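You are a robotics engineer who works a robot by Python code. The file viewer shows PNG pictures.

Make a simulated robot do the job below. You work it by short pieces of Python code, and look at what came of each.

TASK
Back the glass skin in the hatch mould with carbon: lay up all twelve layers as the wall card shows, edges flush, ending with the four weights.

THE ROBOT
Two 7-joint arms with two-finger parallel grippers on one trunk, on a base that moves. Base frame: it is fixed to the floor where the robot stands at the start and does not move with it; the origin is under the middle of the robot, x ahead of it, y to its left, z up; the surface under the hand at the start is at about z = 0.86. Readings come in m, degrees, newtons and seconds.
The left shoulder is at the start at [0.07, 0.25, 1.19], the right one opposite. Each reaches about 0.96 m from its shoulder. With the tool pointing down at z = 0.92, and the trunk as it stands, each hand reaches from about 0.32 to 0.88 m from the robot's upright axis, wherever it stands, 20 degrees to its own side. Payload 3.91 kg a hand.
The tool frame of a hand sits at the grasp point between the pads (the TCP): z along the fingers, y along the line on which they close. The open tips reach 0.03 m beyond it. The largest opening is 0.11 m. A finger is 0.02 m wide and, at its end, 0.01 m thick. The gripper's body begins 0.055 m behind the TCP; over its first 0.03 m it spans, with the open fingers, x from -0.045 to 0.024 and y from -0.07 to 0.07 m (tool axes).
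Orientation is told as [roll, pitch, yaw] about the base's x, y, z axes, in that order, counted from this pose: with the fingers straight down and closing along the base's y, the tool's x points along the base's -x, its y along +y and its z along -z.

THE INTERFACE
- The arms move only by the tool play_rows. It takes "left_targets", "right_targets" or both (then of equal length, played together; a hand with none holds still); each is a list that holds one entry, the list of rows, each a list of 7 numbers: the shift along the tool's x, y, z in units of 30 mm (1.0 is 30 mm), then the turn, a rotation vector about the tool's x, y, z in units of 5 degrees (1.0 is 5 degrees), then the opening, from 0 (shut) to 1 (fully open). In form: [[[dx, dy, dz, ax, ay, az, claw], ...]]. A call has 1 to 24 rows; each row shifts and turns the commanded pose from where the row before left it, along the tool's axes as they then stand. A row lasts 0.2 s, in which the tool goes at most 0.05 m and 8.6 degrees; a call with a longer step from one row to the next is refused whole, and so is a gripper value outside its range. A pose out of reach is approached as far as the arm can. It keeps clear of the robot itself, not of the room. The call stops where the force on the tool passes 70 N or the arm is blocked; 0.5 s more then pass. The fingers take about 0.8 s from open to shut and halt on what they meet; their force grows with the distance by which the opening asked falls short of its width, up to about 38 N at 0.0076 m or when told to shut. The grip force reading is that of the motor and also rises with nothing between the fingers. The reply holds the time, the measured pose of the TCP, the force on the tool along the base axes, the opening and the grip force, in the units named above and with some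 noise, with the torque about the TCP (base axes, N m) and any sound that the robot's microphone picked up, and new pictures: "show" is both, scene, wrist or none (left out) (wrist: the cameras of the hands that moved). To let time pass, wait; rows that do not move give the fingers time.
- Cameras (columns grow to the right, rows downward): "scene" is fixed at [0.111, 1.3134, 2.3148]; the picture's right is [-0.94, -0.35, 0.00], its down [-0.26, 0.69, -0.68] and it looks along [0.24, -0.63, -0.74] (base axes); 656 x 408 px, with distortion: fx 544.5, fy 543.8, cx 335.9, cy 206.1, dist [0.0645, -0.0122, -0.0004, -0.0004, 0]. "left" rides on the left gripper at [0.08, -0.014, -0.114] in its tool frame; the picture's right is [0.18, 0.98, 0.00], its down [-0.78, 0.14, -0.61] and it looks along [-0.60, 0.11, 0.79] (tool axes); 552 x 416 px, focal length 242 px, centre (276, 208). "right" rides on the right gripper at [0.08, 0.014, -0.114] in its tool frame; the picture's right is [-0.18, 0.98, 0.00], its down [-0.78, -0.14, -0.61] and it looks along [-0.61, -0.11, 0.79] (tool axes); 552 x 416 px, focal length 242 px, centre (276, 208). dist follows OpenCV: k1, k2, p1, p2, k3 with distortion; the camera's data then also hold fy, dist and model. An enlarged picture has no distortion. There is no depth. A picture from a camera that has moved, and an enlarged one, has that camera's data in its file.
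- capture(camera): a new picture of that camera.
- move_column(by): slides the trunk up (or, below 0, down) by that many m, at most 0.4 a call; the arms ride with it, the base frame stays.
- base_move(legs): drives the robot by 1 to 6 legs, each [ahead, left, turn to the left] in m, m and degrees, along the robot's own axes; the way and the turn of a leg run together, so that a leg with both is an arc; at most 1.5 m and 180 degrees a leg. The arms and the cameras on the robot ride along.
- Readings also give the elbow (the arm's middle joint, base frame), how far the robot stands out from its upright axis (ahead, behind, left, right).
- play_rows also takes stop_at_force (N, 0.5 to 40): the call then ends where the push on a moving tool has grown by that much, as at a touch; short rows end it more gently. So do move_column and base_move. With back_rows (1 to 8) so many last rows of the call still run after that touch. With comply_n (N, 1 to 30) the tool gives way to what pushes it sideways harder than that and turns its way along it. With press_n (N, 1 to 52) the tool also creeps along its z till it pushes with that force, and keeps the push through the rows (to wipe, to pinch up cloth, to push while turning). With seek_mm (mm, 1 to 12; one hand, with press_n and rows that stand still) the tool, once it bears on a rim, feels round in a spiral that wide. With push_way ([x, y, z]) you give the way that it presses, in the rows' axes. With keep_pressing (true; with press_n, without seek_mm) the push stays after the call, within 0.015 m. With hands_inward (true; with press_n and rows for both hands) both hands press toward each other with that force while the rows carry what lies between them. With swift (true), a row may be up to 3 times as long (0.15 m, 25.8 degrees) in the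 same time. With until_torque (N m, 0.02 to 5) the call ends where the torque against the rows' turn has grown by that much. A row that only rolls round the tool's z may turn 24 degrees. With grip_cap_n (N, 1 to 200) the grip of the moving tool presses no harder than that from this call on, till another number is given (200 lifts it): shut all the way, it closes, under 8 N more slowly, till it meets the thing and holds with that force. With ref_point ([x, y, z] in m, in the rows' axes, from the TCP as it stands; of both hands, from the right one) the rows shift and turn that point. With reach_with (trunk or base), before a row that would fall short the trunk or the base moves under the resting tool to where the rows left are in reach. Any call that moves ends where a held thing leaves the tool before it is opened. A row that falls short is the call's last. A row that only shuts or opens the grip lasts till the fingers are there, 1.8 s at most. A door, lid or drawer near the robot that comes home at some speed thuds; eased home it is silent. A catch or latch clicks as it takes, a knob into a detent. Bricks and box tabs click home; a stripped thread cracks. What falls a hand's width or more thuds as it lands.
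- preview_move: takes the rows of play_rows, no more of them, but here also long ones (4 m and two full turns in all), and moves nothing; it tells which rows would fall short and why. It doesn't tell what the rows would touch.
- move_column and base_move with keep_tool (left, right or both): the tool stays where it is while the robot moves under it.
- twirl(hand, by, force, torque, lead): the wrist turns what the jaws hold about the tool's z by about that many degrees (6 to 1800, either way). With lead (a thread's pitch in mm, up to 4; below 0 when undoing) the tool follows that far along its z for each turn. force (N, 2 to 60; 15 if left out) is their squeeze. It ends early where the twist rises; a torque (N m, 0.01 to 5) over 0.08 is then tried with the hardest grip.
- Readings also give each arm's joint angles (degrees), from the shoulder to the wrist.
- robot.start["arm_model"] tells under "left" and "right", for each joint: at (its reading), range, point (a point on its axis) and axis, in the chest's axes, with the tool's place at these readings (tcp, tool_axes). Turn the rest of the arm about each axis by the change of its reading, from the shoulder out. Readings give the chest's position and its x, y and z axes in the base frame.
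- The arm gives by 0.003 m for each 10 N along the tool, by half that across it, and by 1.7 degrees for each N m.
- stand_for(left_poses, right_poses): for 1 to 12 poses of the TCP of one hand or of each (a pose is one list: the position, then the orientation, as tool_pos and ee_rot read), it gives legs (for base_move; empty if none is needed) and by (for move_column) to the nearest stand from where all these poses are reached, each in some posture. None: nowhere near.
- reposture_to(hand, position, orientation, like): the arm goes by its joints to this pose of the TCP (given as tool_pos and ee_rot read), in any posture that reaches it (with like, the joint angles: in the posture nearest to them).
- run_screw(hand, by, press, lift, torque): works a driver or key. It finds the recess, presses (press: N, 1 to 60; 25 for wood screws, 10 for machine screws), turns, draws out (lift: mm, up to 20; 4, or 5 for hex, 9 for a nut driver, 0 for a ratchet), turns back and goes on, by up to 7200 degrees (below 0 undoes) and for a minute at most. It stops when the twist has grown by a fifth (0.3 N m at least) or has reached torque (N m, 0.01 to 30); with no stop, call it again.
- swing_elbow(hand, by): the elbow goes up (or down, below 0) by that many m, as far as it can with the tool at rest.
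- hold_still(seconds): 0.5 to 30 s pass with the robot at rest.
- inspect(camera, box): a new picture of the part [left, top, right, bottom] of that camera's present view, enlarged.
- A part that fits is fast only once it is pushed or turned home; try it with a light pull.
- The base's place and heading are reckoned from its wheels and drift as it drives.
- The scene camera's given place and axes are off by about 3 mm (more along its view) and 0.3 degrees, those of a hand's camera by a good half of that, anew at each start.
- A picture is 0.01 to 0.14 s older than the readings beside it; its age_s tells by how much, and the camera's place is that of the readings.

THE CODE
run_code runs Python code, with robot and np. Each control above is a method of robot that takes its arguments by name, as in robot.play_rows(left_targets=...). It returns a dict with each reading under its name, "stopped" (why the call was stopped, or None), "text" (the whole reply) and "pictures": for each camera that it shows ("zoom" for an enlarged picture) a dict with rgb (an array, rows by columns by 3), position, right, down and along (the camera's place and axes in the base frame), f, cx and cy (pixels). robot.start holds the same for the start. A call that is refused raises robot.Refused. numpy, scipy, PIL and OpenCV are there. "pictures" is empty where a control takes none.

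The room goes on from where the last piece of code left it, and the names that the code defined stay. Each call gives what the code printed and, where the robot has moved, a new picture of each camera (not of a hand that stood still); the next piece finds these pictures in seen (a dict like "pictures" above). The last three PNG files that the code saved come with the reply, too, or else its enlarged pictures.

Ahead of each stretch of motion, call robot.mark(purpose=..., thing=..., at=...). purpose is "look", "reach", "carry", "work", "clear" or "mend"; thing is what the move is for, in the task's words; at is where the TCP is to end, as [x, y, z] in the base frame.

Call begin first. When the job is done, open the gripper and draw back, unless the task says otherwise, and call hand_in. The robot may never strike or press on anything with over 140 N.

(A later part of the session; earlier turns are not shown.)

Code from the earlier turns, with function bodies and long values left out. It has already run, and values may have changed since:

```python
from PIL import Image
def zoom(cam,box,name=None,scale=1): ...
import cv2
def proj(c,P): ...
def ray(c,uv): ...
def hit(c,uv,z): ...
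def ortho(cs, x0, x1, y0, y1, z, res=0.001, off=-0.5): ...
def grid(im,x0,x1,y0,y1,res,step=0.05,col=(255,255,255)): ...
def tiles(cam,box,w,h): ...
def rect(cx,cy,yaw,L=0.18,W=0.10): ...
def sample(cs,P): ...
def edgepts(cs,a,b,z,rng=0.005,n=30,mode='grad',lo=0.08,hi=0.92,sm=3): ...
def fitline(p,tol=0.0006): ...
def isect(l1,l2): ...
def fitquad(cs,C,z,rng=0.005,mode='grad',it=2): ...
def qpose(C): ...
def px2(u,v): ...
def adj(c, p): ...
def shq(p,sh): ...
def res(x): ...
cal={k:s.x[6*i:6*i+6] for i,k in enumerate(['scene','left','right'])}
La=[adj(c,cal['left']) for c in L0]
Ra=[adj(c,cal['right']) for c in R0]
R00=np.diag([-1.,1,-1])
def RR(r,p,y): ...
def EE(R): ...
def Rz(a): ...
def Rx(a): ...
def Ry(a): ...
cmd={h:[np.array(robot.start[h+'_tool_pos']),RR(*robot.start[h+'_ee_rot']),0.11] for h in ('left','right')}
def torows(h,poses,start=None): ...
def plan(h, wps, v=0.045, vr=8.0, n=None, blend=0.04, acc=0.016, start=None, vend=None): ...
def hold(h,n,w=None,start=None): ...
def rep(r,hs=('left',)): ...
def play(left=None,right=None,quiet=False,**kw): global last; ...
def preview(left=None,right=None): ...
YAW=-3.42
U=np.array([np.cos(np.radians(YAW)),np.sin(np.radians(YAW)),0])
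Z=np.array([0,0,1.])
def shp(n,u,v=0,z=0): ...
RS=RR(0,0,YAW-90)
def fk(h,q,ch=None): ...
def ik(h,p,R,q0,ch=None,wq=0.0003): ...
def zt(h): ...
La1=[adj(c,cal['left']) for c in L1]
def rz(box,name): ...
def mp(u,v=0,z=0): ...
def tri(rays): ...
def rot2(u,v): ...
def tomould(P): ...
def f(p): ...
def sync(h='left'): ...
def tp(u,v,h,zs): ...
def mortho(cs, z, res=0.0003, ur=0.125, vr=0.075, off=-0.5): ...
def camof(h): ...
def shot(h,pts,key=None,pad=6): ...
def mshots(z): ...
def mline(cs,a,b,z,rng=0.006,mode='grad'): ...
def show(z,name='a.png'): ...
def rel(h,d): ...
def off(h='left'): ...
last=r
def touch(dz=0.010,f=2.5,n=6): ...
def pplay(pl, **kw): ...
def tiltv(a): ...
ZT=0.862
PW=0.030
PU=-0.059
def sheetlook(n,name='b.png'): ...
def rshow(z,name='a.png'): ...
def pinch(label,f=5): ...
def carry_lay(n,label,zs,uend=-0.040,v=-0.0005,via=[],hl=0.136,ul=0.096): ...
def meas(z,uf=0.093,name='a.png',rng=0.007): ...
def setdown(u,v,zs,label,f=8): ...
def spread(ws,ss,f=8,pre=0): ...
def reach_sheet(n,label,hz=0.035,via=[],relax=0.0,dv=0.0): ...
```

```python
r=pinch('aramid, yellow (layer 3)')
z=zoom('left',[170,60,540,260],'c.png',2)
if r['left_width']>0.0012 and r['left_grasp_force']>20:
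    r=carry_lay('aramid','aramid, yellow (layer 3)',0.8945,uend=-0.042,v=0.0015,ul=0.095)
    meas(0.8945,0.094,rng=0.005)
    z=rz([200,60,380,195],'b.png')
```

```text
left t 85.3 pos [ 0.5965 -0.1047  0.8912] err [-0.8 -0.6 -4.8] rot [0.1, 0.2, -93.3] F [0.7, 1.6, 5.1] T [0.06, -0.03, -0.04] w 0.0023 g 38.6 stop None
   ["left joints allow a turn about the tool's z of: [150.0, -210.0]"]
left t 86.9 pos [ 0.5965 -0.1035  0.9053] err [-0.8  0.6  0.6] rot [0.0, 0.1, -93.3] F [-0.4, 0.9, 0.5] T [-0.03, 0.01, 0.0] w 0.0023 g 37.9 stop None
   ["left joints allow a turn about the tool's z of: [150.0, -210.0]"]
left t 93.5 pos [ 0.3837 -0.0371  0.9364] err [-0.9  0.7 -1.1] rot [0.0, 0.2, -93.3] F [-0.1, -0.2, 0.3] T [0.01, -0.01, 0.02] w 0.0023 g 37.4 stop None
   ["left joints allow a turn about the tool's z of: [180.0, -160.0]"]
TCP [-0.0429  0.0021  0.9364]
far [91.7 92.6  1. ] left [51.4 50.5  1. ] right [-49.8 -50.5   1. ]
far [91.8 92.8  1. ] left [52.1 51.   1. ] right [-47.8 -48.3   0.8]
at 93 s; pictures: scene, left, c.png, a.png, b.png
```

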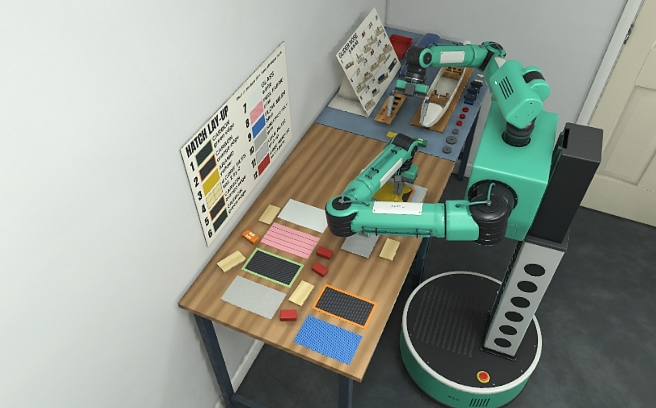

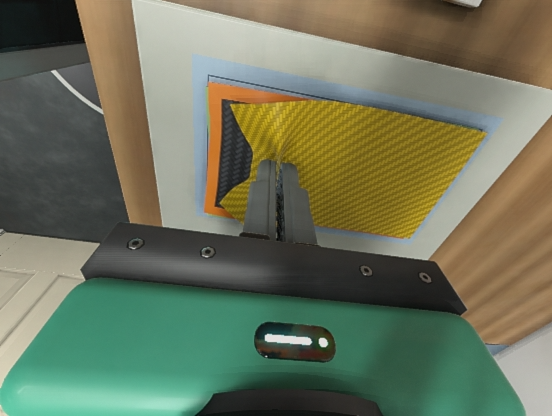

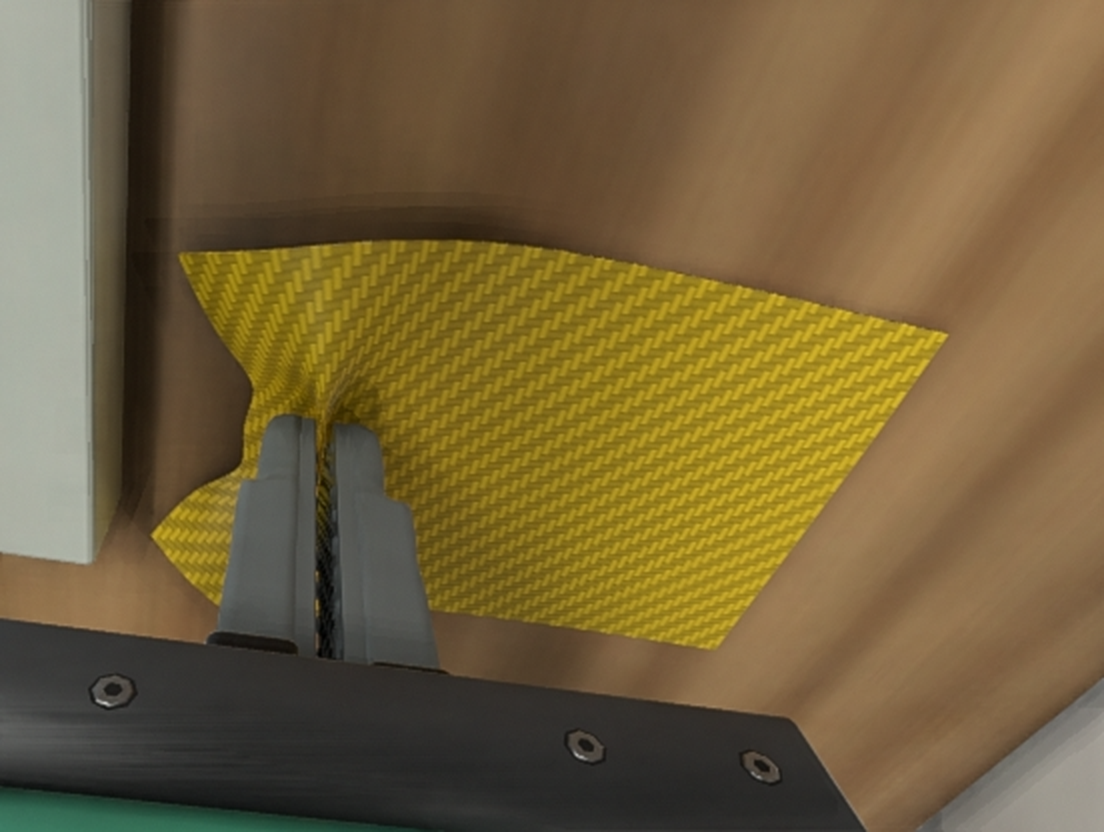

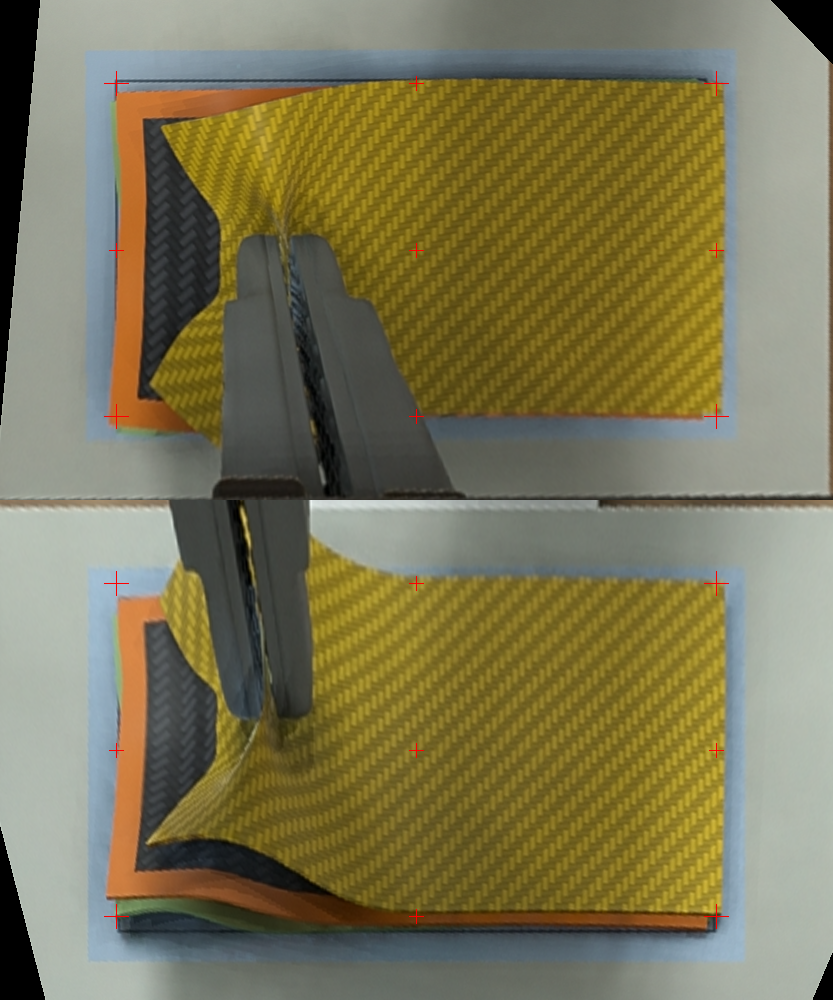

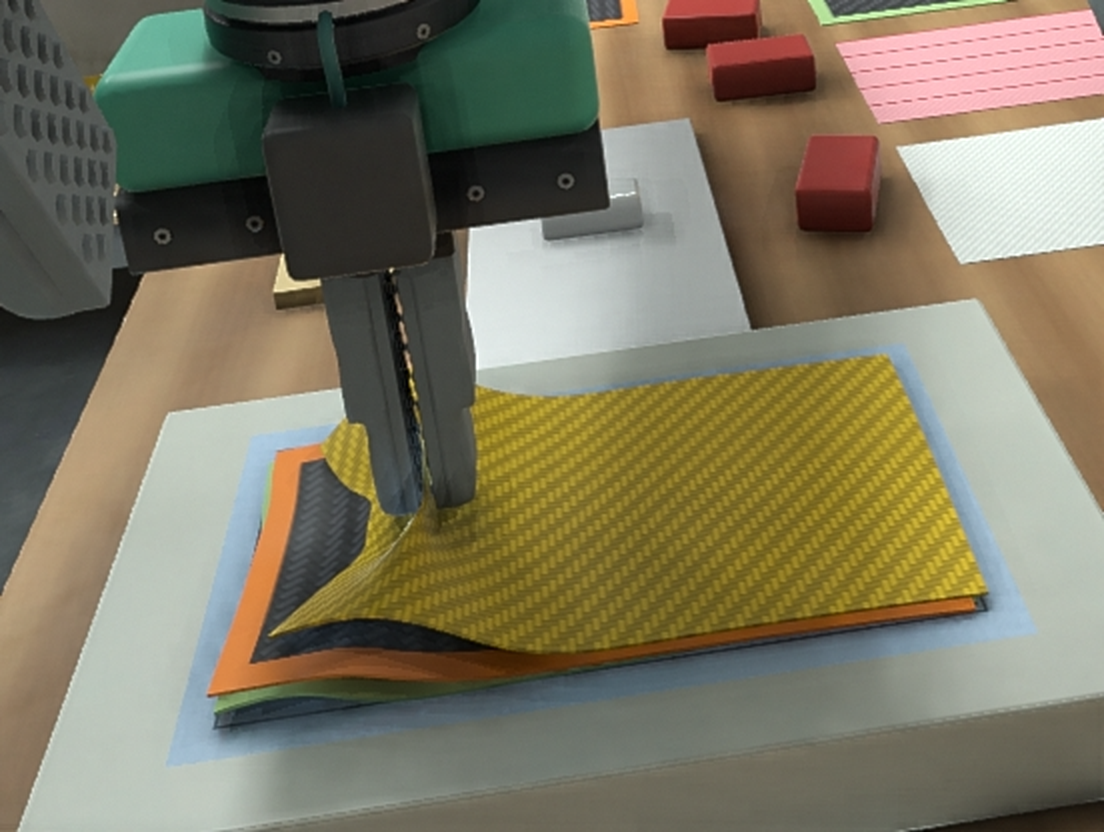

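```python
setdown(-0.0495,0.001,0.8945,'aramid, yellow (layer 3)')
meas(0.895,0.089,'b.png',0.003)
r=spread([0.007,0.011,0.015,0.019,0.023,0.027,0.0305],[0.001,0.003,0.005,0.007,0.009,0.011,0.0125],pre=4)
meas(0.895,0.090,'a.png',0.004)
z=rz([290,75,370,145],'c.png')
```

```text
left t 94.4 pos [ 0.3779 -0.039   0.928 ] err [-0.  -0.5  0.5] rot [0.0, 0.1, -93.3] F [0.2, 0.1, 0.1] T [0.03, 0.0, 0.02] w 0.0023 g 38.0 stop None
   ["left joints allow a turn about the tool's z of: [180.0, -160.0]"]
TCP [-0.0486 -0.0001  0.928 ]
far [86.6 86.7  1. ] left [52.5 52.   1. ] right [-46.8 -47.8   1. ]
far [90.  90.   0.8] left [50.7 50.   1. ] right [-49.2 -48.9   0.9]
left t 97.0 pos [ 0.3658 -0.0389  0.9232] err [ 0.4 -1.1 -4.3] rot [-0.1, -0.1, -93.2] F [3.6, 0.2, 9.8] T [0.01, -0.15, -0.01] w 0.0297 g 0.0 stop None
   ["left joints allow a turn about the tool's z of: [180.0, -160.0]"]
TCP [-0.0607 -0.0007  0.9232]
TCP [-0.0607 -0.0007  0.9232]
far [88.9 89.2  1. ] left [49.7 48.7  1. ] right [-51.1 -52.    1. ]
far [89.6 89.9  1. ] left [50.6 49.6  1. ] right [-49.2 -49.4   1. ]
at 97 s; pictures: scene, left, b.png, a.png, c.png
```

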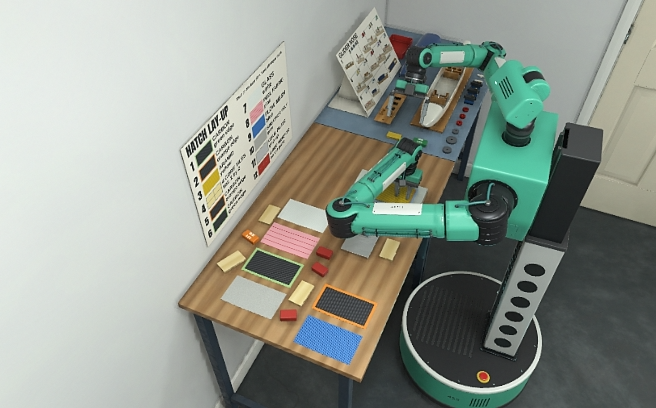

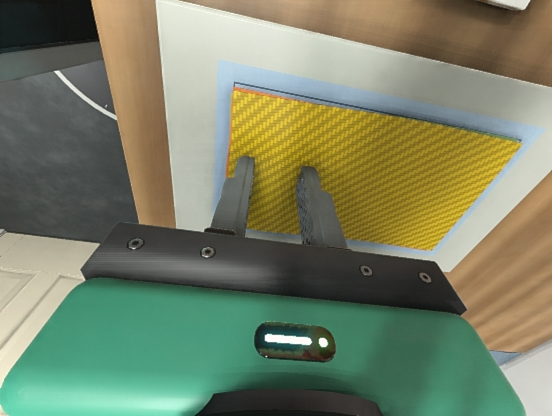

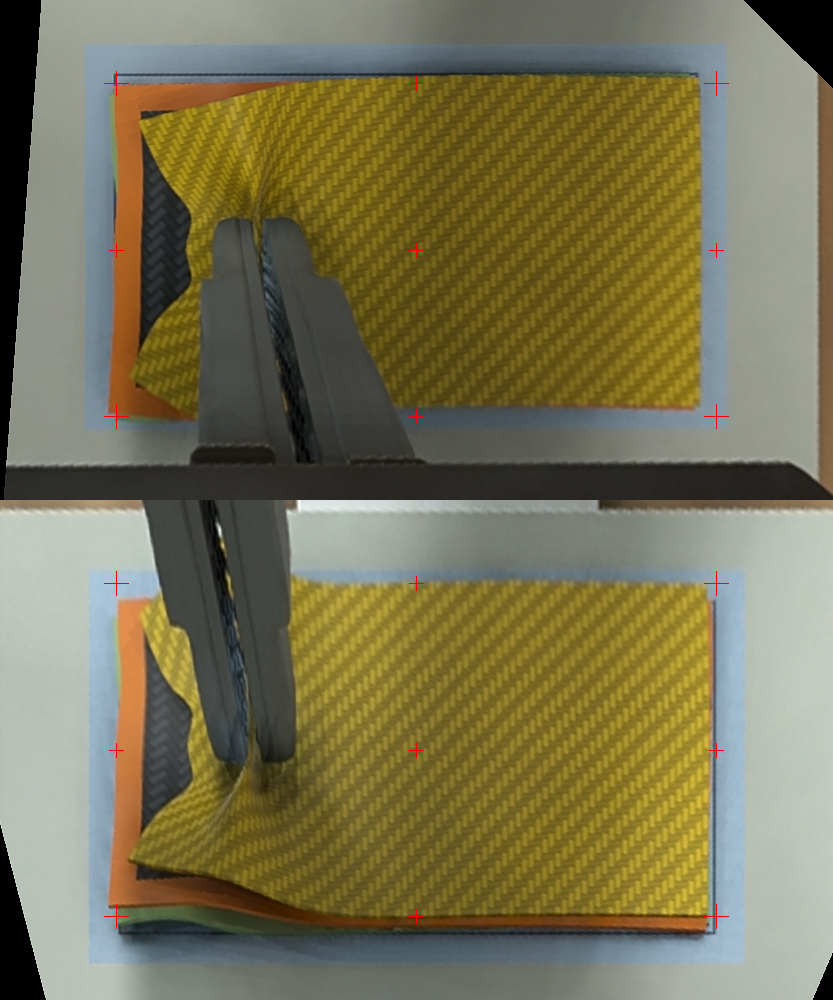

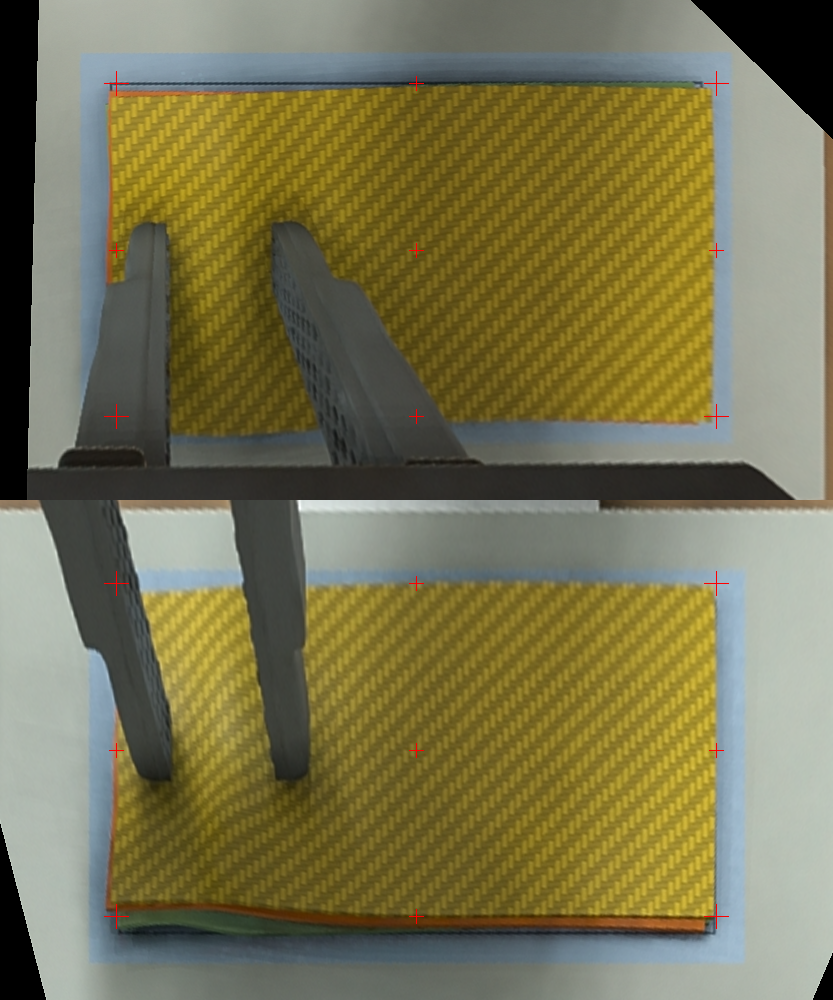

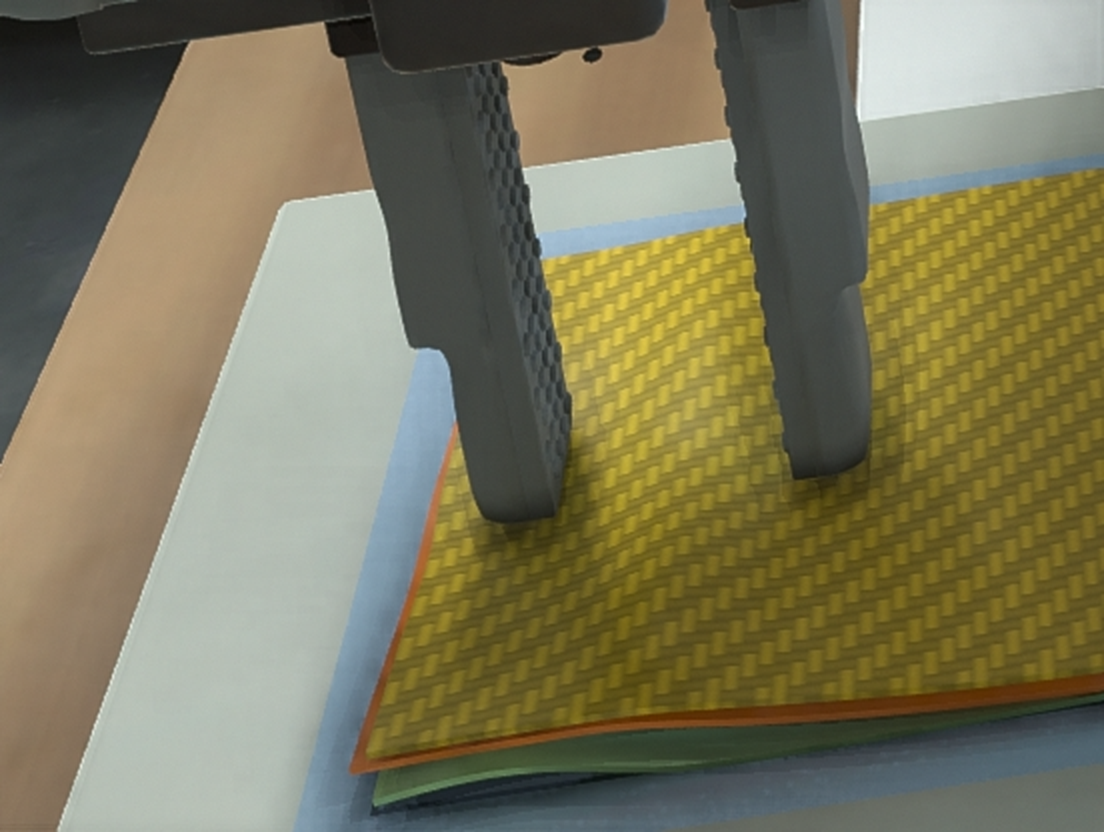

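```python
S2=tiles('scene',[205,195,410,330],110,68);Sa2=[adj(c,cal['scene']) for c in S2]
def crop(cs,cx,cy,z,h=0.065,res=0.0004):
    B=(cx-h,cx+h,cy-h,cy+h);return grid(ortho(cs,*B,z,res),*B,res,step=0.025)
Tc={'T1':(0.346,0.19),'T2':(0.555,0.452),'T3':(0.79,0.188),'T4':(0.82,0.422)}
rows=[np.hstack([crop(Sa2,*Tc[k],0.869) for k in Tc]),np.hstack([crop(cs,*Tc[k],0.869) for cs,k in ((La1,'T1'),(La,'T2'),(Ra,'T3'),(Ra,'T4'))])]
Image.fromarray(np.vstack(rows)).save('a.png')
```

```text
at 97 s; pictures: a.png
```

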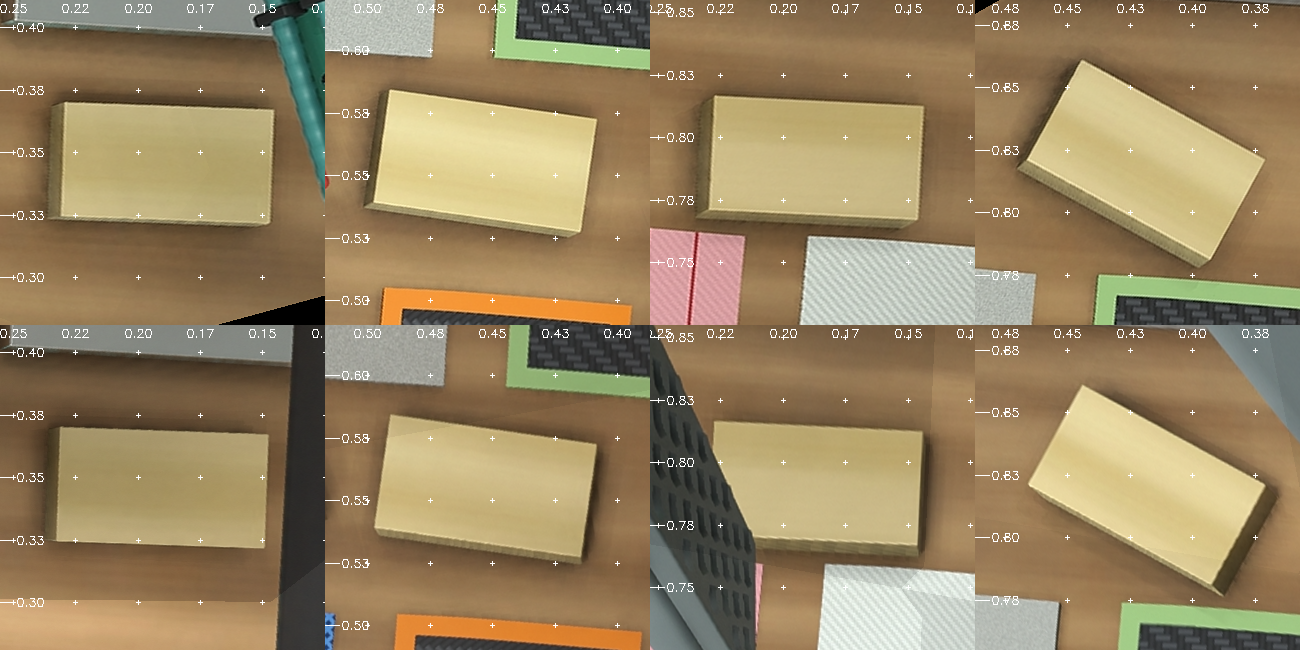

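```python
def cp(k,col,row,pts):
    cx,cy=Tc[k];return np.array([[cx+0.065-(v-325*row)*0.0004,cy+0.065-(u-325*col)*0.0004] for u,v in pts])
raw={'T1':[(0,0,[(65,102),(274,110),(270,224),(62,216)]),(0,1,[(60,427),(268,435),(265,548),(57,541)])],
'T2':[(1,0,[(390,90),(597,119),(581,232),(374,203)]),(1,1,[(390,415),(597,444),(581,558),(375,528)])],
'T3':[(2,0,[(715,96),(924,106),(919,220),(710,210)])],
'T4':[(3,0,[(1082,60),(1264,159),(1210,259),(1028,160)]),(3,1,[(1083,385),(1265,485),(1211,585),(1029,485)])]}
TL={}
for k,v in raw.items():
    C=np.mean([cp(k,*a) for a in v],0);d=C[0]-C[1]+C[3]-C[2]
    TL[k]=np.array([*C.mean(0),np.degrees(np.arctan2(-d[0],d[1]))]);print(k,TL[k],np.linalg.norm(d)/2,np.linalg.norm(C[0]-C[3]))
def Rtile(k,t=0): return Rz(TL[k][2])@Ry(-t)@R00
q=np.array(last['left_joint angles'])
for t in (0,8,12,16,20):
    R=Rtile('T4',t);p=np.r_[TL['T4'][:2],0.8645]-R[:,2]*0.03
    qq,e,el=ik('left',p,R,q);print(t,np.round(qq),round(e,4),el)
    preview(left=[(p+[-0.1,-0.05,0.1],R,0.1),(p+Z*0.04,R,0.1),(p,R,0.1)])
for k in ('T1','T2','T3'):
    p=np.r_[TL[k][:2],0.8935];print(k);preview(left=[(p+Z*0.08,Rtile(k),0.1),(p,Rtile(k),0.1)])
```

```text
T1 [ 0.3458  0.189  -2.1313] 0.08335766311503698 0.04561578674099569
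T2 [ 0.5556  0.4527 -8.0525] 0.08352352961890436 0.04562323969206923
T3 [ 0.7918  0.1862 -2.7393] 0.08369563907396849 0.04564383857652638
T4 [  0.8211   0.4184 -28.6656] 0.08296915089357006 0.04545943246456125
0 [ 82.  15. -86.   6.  88. -81. -38.] 0.003 [0.4574 0.3372 1.1355]
left hand would fall short: row 3 (row 3: the arm is stretched; short by 0.02 m and 0.0 degrees; the last pose is in reach with the trunk moved by -0.05 m; with reach_with the robot looks for a place from which the rows are in reach)
8 [ 80.  28. -83.  30.  88. -76. -28.] 0.0 [0.4267 0.4217 1.1285]
every row is in reach
12 [ 79.  32. -82.  36.  88. -73. -26.] 0.0 [0.4132 0.446  1.1243]
every row is in reach
16 [ 77.  35. -81.  42.  88. -69. -24.] 0.0 [0.4004 0.4653 1.1196]
every row is in reach
20 [ 76.  38. -79.  46.  89. -65. -24.] 0.0 [0.3881 0.4815 1.1145]
every row is in reach
T1
every row is in reach
T2
every row is in reach
T3
every row is in reach
at 97 s; pictures: scene
```

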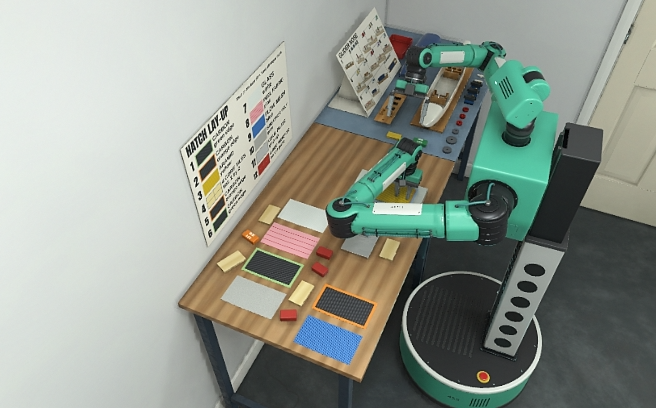

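```python
def tile_pose(k,t,tipz,offs=0.0):
    R=Rtile(k,t);tip=np.r_[TL[k][:2],tipz]+Rz(TL[k][2])@np.array([offs,0,0]);return tip-R[:,2]*0.03,R
def reach_tile(k,t,tipz,offs,label,relax=0.0,w0=None,up=0.05,hov=0.03):
    pg,Rg=tile_pose(k,t,tipz,offs)
    robot.mark(purpose='reach',thing=label,at=pg.tolist())
    p,R,w=cmd['left'];first=[(p+U*relax+Z*0.002,R,w)] if relax else []
    st=first[0] if first else (p,R,w)
    top=st[0][2]+up
    pre=pg-Rg[:,2]*0.07;pre[2]=max(pre[2],top-0.01)
    pl=first+plan('left',[(np.r_[st[0][:2],top],R,w),(pre,Rg,0.102),(pg-Rg[:,2]*hov,Rg,0.102)],v=0.045,acc=0.014,blend=0.04,vend=0.010,start=st)
    print(len(pl));r=play(left=pl);return pg,Rg
def tilelook(k,z=0.869,name='b.png'):
    C0=rect(*TL[k],0.0457,0.0836)
    cs=shot('left',np.c_[rect(*TL[k],0.07,0.11),np.full(4,z)])
    C,q=fitquad(cs,C0,z,0.003);qp=qpose(C);print(k,qp,q,'d mm',np.round(1000*(qp[:2]-TL[k][:2]),1))
    B=(TL[k][0]-0.06,TL[k][0]+0.06,TL[k][1]-0.075,TL[k][1]+0.075);im=ortho(cs,*B,z,0.00025)
    for c in C: cv2.drawMarker(im,(int((B[3]-c[1])/0.00025),int((B[1]-c[0])/0.00025)),(255,0,0),cv2.MARKER_CROSS,12,1)
    Image.fromarray(im).save(name);return qp
pg,Rg=reach_tile('T4',16,0.8655,-0.004,'core tile 1 of 4 (layer 4)',relax=0.002)
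qp=tilelook('T4')
r_=rshow(0.895)
z=rz([200,60,380,195],'c.png')
```

```text
21
left t 101.7 pos [0.8025 0.4295 0.9233] err [-0.6  1.2  0.1] rot [0.0, -16.0, -28.6] F [0.0, -1.0, 0.8] T [0.01, -0.01, 0.0] w 0.1011 g 0.1 stop None
   ["left joints allow a turn about the tool's z of: [150.0, -190.0]"]
T4 [  0.8217   0.4189 -28.5974 -28.6385   0.0458   0.0832] [np.float64(1.0), np.float64(1.0), np.float64(1.0), np.float64(1.0)] d mm [0.6 0.5]
at 102 s; pictures: scene, left, b.png, a.png, c.png
```

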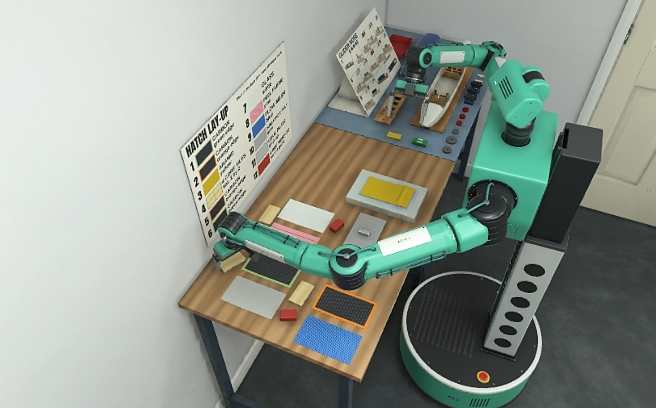

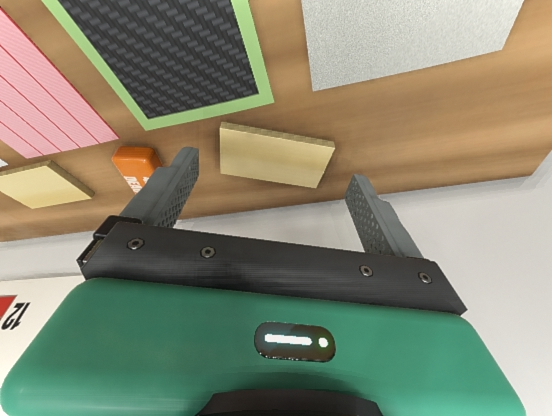

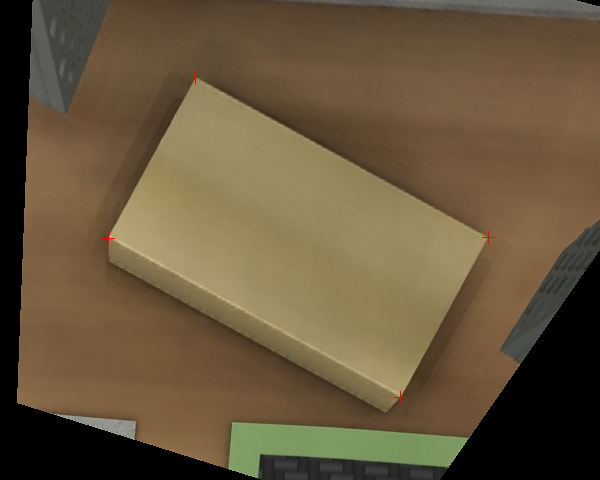

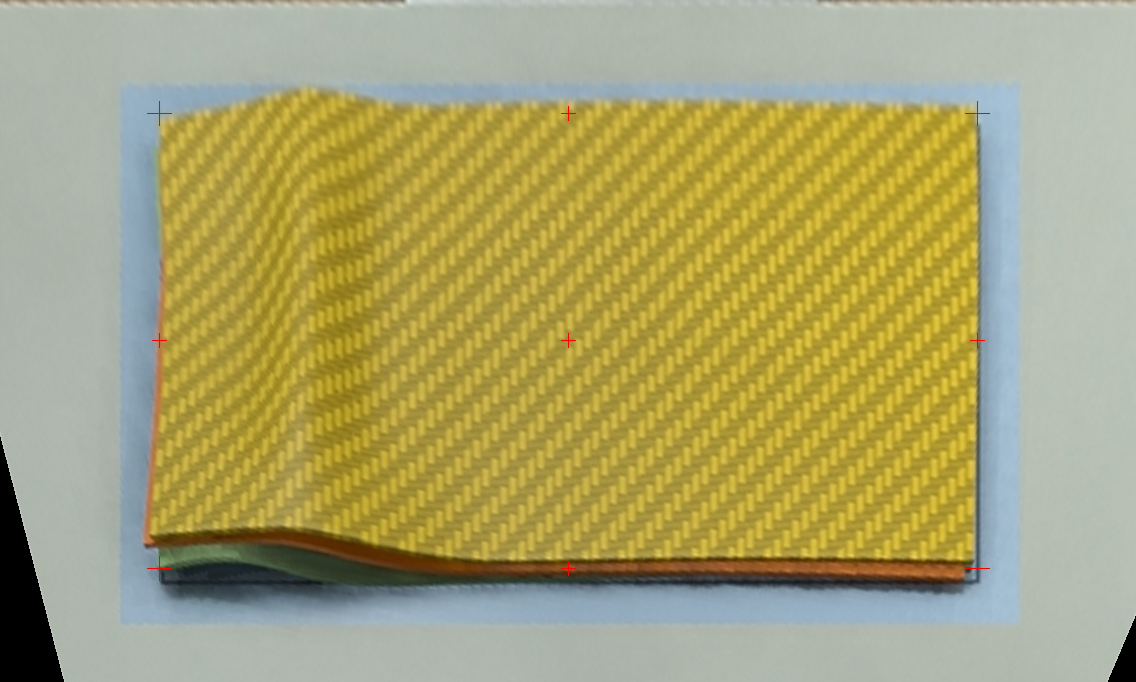

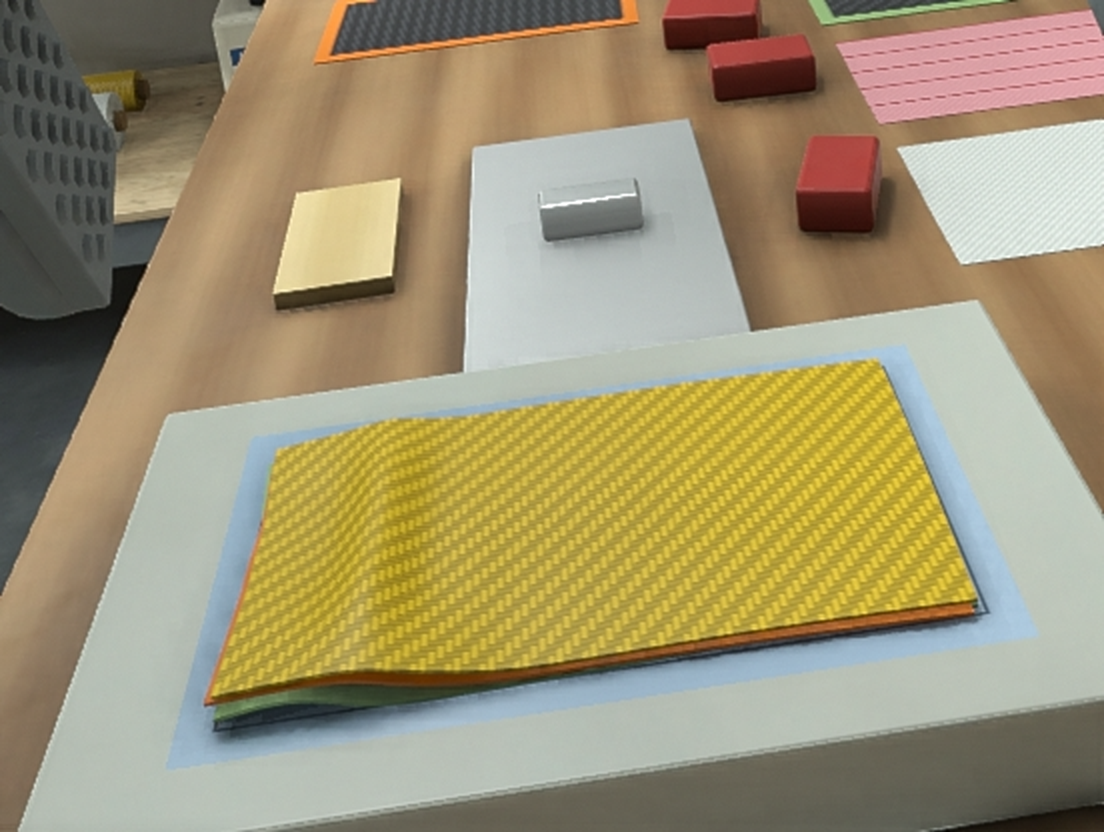

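```python
def grip_tile(k,qp,t,tipz,offs,cap=12):
    TL[k][:2]=qp[:2];TL[k][2]=(qp[2]+qp[3])/2
    pg,Rg=tile_pose(k,t,tipz,offs);o=off()*0.6
    pl=plan('left',[(pg+o,Rg,0.096)],v=0.012,acc=0.008,vend=0.005)
    r=play(left=pl)
    r=play(left=hold('left',1,0.0),grip_cap_n=cap)
    c=np.r_[TL[k][:2],0.865];d=Rz(-TL[k][2])@(np.array(r['left_tool_pos'])-c);d[1]=0
    return d   # TCP from the tile's middle, in the tile's axes
def place_pose(d,t,u,v,zc):
    return mp(u,v,zc)+Rz(YAW-90)@d, Rz(YAW-90)@Ry(-t)@R00
def carry_tile(d,t,u,v,zc,label,hov=0.007,top=0.97,back=0.0):
    pp,Rp_=place_pose(d,t,u,v,zc)
    robot.mark(purpose='carry',thing=label,at=pp.tolist())
    p,R,w=cmd['left']
    a=p.copy();a[2]=top;a[0]-=back
    pl=plan('left',[(a,R,0),(np.r_[pp[:2],max(top,pp[2]+0.05)],Rp_,0),(pp+Z*hov,Rp_,0)],v=0.045,acc=0.013,blend=0.04,vend=0.008)
    print(len(pl));r=play(left=pl);return pp
def tilemeas(u,v,z,name='a.png',L=0.0836,W=0.0457):
    l,r_=show(z,name)
    for cs in (l,r_):
        print('+v',mline(cs,(u-0.03,v+W/2),(u+0.03,v+W/2),z,0.004),'-v',mline(cs,(u-0.03,v-W/2),(u+0.03,v-W/2),z,0.004))
d=grip_tile('T4',qp,16,0.8655,-0.004);print(d)
if last['left_width']>0.075:
    pp=carry_tile(d,16,0.046,-0.0255,0.8945+0.004,'core tile 1 of 4 (layer 4)',back=0.03)
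    tilemeas(0.046,-0.0255,0.8945+0.008+0.007)
    z=rz([200,60,380,195],'c.png')
```

```text
left t 103.7 pos [0.8105 0.4237 0.8954] err [-0.8 -0.3  1.1] rot [0.0, -15.9, -28.6] F [-0.6, 0.0, -0.2] T [0.0, 0.01, 0.02] w 0.0969 g 0.0 stop None
   ["left joints allow a turn about the tool's z of: [140.0, -190.0]"]
left t 105.3 pos [0.811  0.4238 0.8961] err [-0.3 -0.2  1.8] rot [-0.1, -15.8, -28.7] F [-0.2, 0.2, 1.1] T [0.02, -0.04, 0.02] w 0.0832 g 10.5 stop None
   ["left joints allow a turn about the tool's z of: [140.0, -190.0]"]
[-0.0118  0.      0.0311]
20
left t 110.2 pos [ 0.4707 -0.0576  0.9391] err [-0.8  0.7  2.5] rot [0.1, -15.9, -93.2] F [-0.7, 0.5, 1.1] T [0.0, 0.02, 0.0] w 0.0832 g 10.2 stop None
   ["left joints allow a turn about the tool's z of: [160.0, -180.0]"]
+v [-4.6 -3.8  0.8] -v [-51.6 -51.3   1. ]
+v [0.6 0.8 1. ] -v [-45.  -44.9   1. ]
at 110 s; pictures: scene, left, a.png, c.png
```

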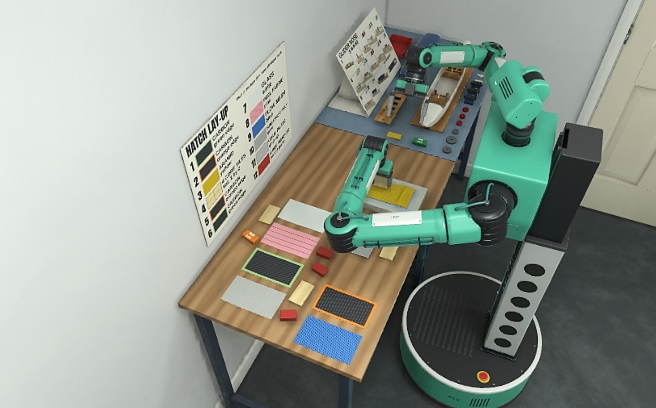

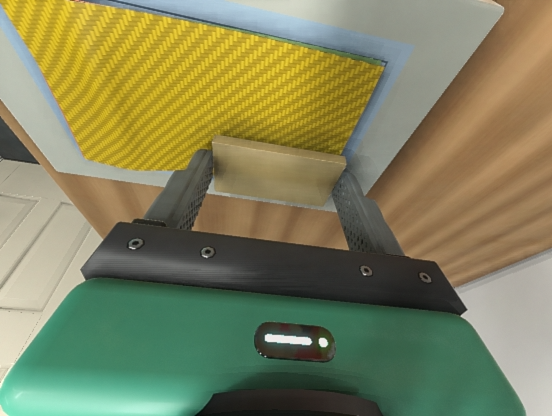

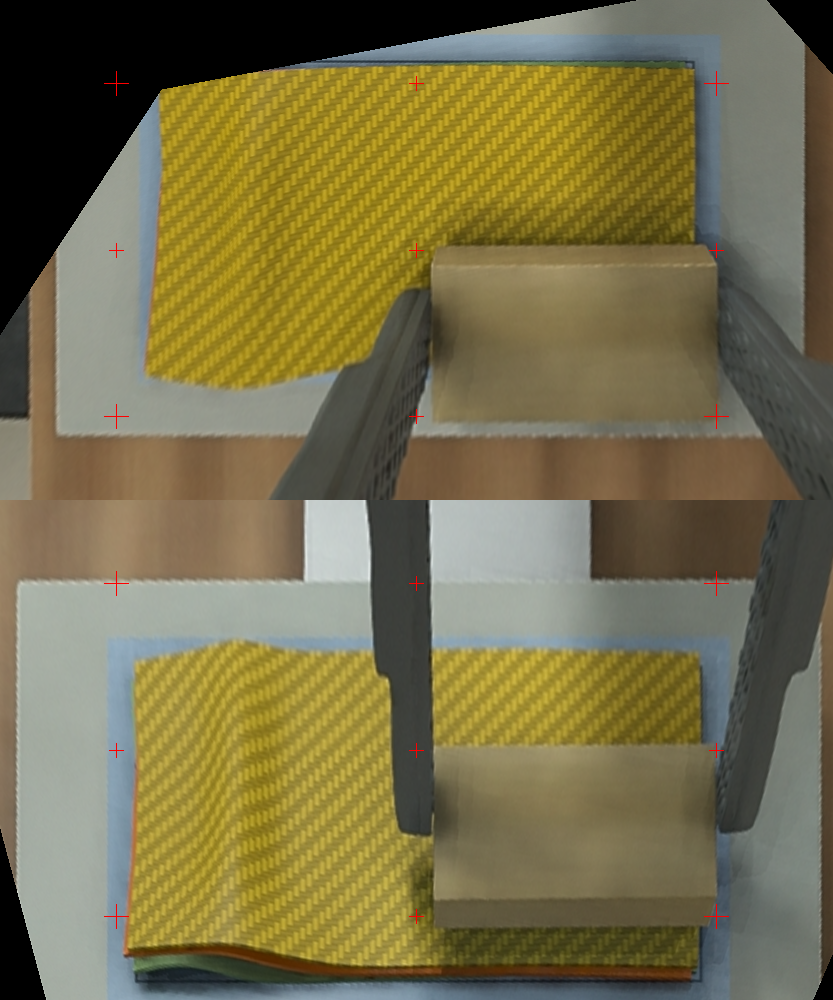

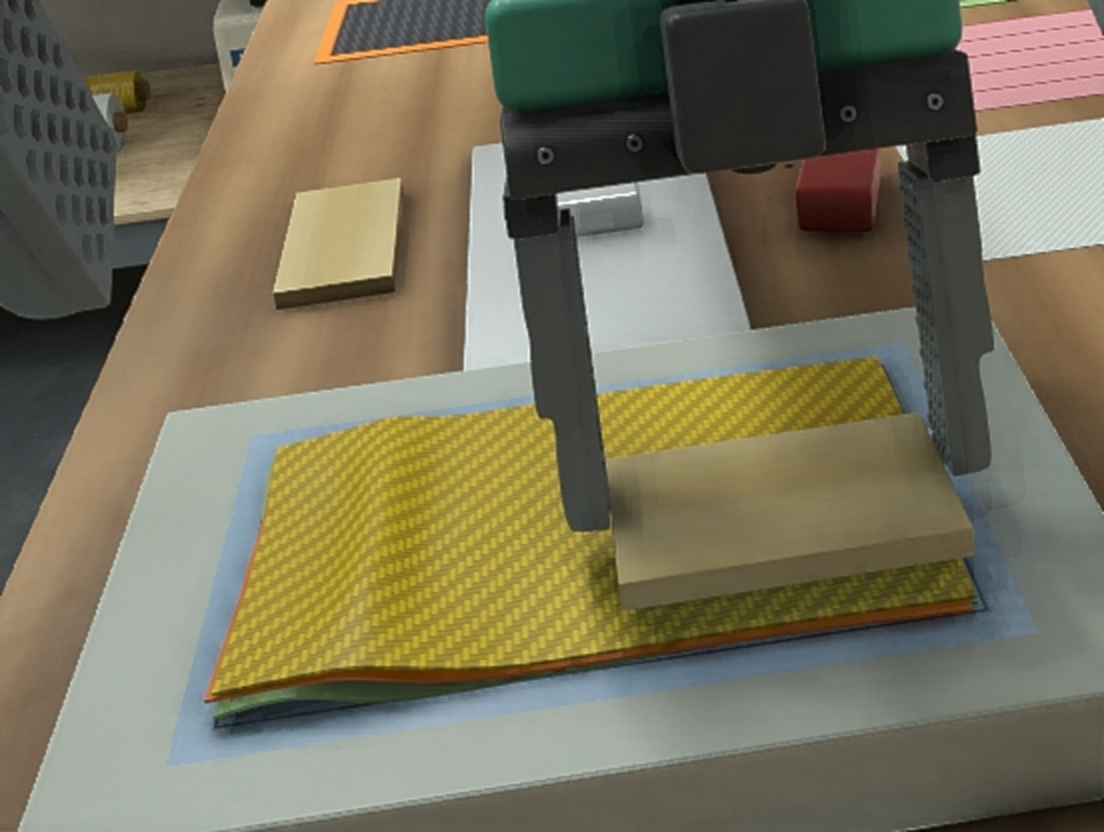

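```python
def touch(dz=0.010,f=2.5,n=6,dxy=np.zeros(3)):
    o=off();p,R,w=cmd['left']
    ps=[(p+dxy*min(1,(i+1)/2)-Z*dz*(i+1)/n,R,w) for i in range(n)]
    r=play(left=ps,stop_at_force=f)
    if r['stopped']:
        cmd['left'][0]=np.array([*(p+dxy)[:2],r['left_tool_pos'][2]+o[2]])
    return r
def letgo(w,label):
    robot.mark(purpose='clear',thing=label,at=(cmd['left'][0]+Z*0.05).tolist())
    return play(left=hold('left',1,w),quiet=True)
r=touch(0.014,f=2.0,n=5,dxy=-U*0.0007)
print('tile bottom z',r['left_tool_pos'][2]-d[2]-0.004)
letgo(0.096,'core tile 1 of 4 (layer 4)')
pg,Rg=reach_tile('T3',16,0.8655,-0.004,'core tile 2 of 4 (layer 4)',up=0.05)
qp=tilelook('T3')
r_=rshow(0.9025)
z=rz([200,60,380,195],'c.png')
```

```text
left t 111.7 pos [ 0.4694 -0.0583  0.9292] err [-1.4 -0.1  6.6] rot [-0.1, -15.9, -93.8] F [0.5, -0.8, 0.3] T [0.01, 0.0, 0.01] w 0.0832 g 10.2 stop stopped in row 5 (left hand): the force on the tool changed by as much as was asked; the commanded pose now lies on the row's line, as far along as the tool got
   ["left joints allow a turn about the tool's z of: [160.0, -180.0]", "stopped in row 5 (left hand): the force on the tool changed by as much as was asked; the commanded pose now lies on the row's line, as far along as the tool got"]
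tile bottom z 0.8941
18
left t 116.2 pos [0.7702 0.1878 0.925 ] err [-1.1  0.6  1.8] rot [0.0, -15.9, -2.7] F [-0.1, -0.7, -0.5] T [0.01, -0.02, 0.0] w 0.1024 g 0.0 stop None
   ["left joints allow a turn about the tool's z of: [210.0, -180.0]"]
T3 [ 0.7921  0.1863 -2.9764 -2.9601  0.0458  0.0835] [np.float64(1.0), np.float64(1.0), np.float64(1.0), np.float64(1.0)] d mm [0.3 0.1]
at 116 s; pictures: scene, left, b.png, a.png, c.png
```

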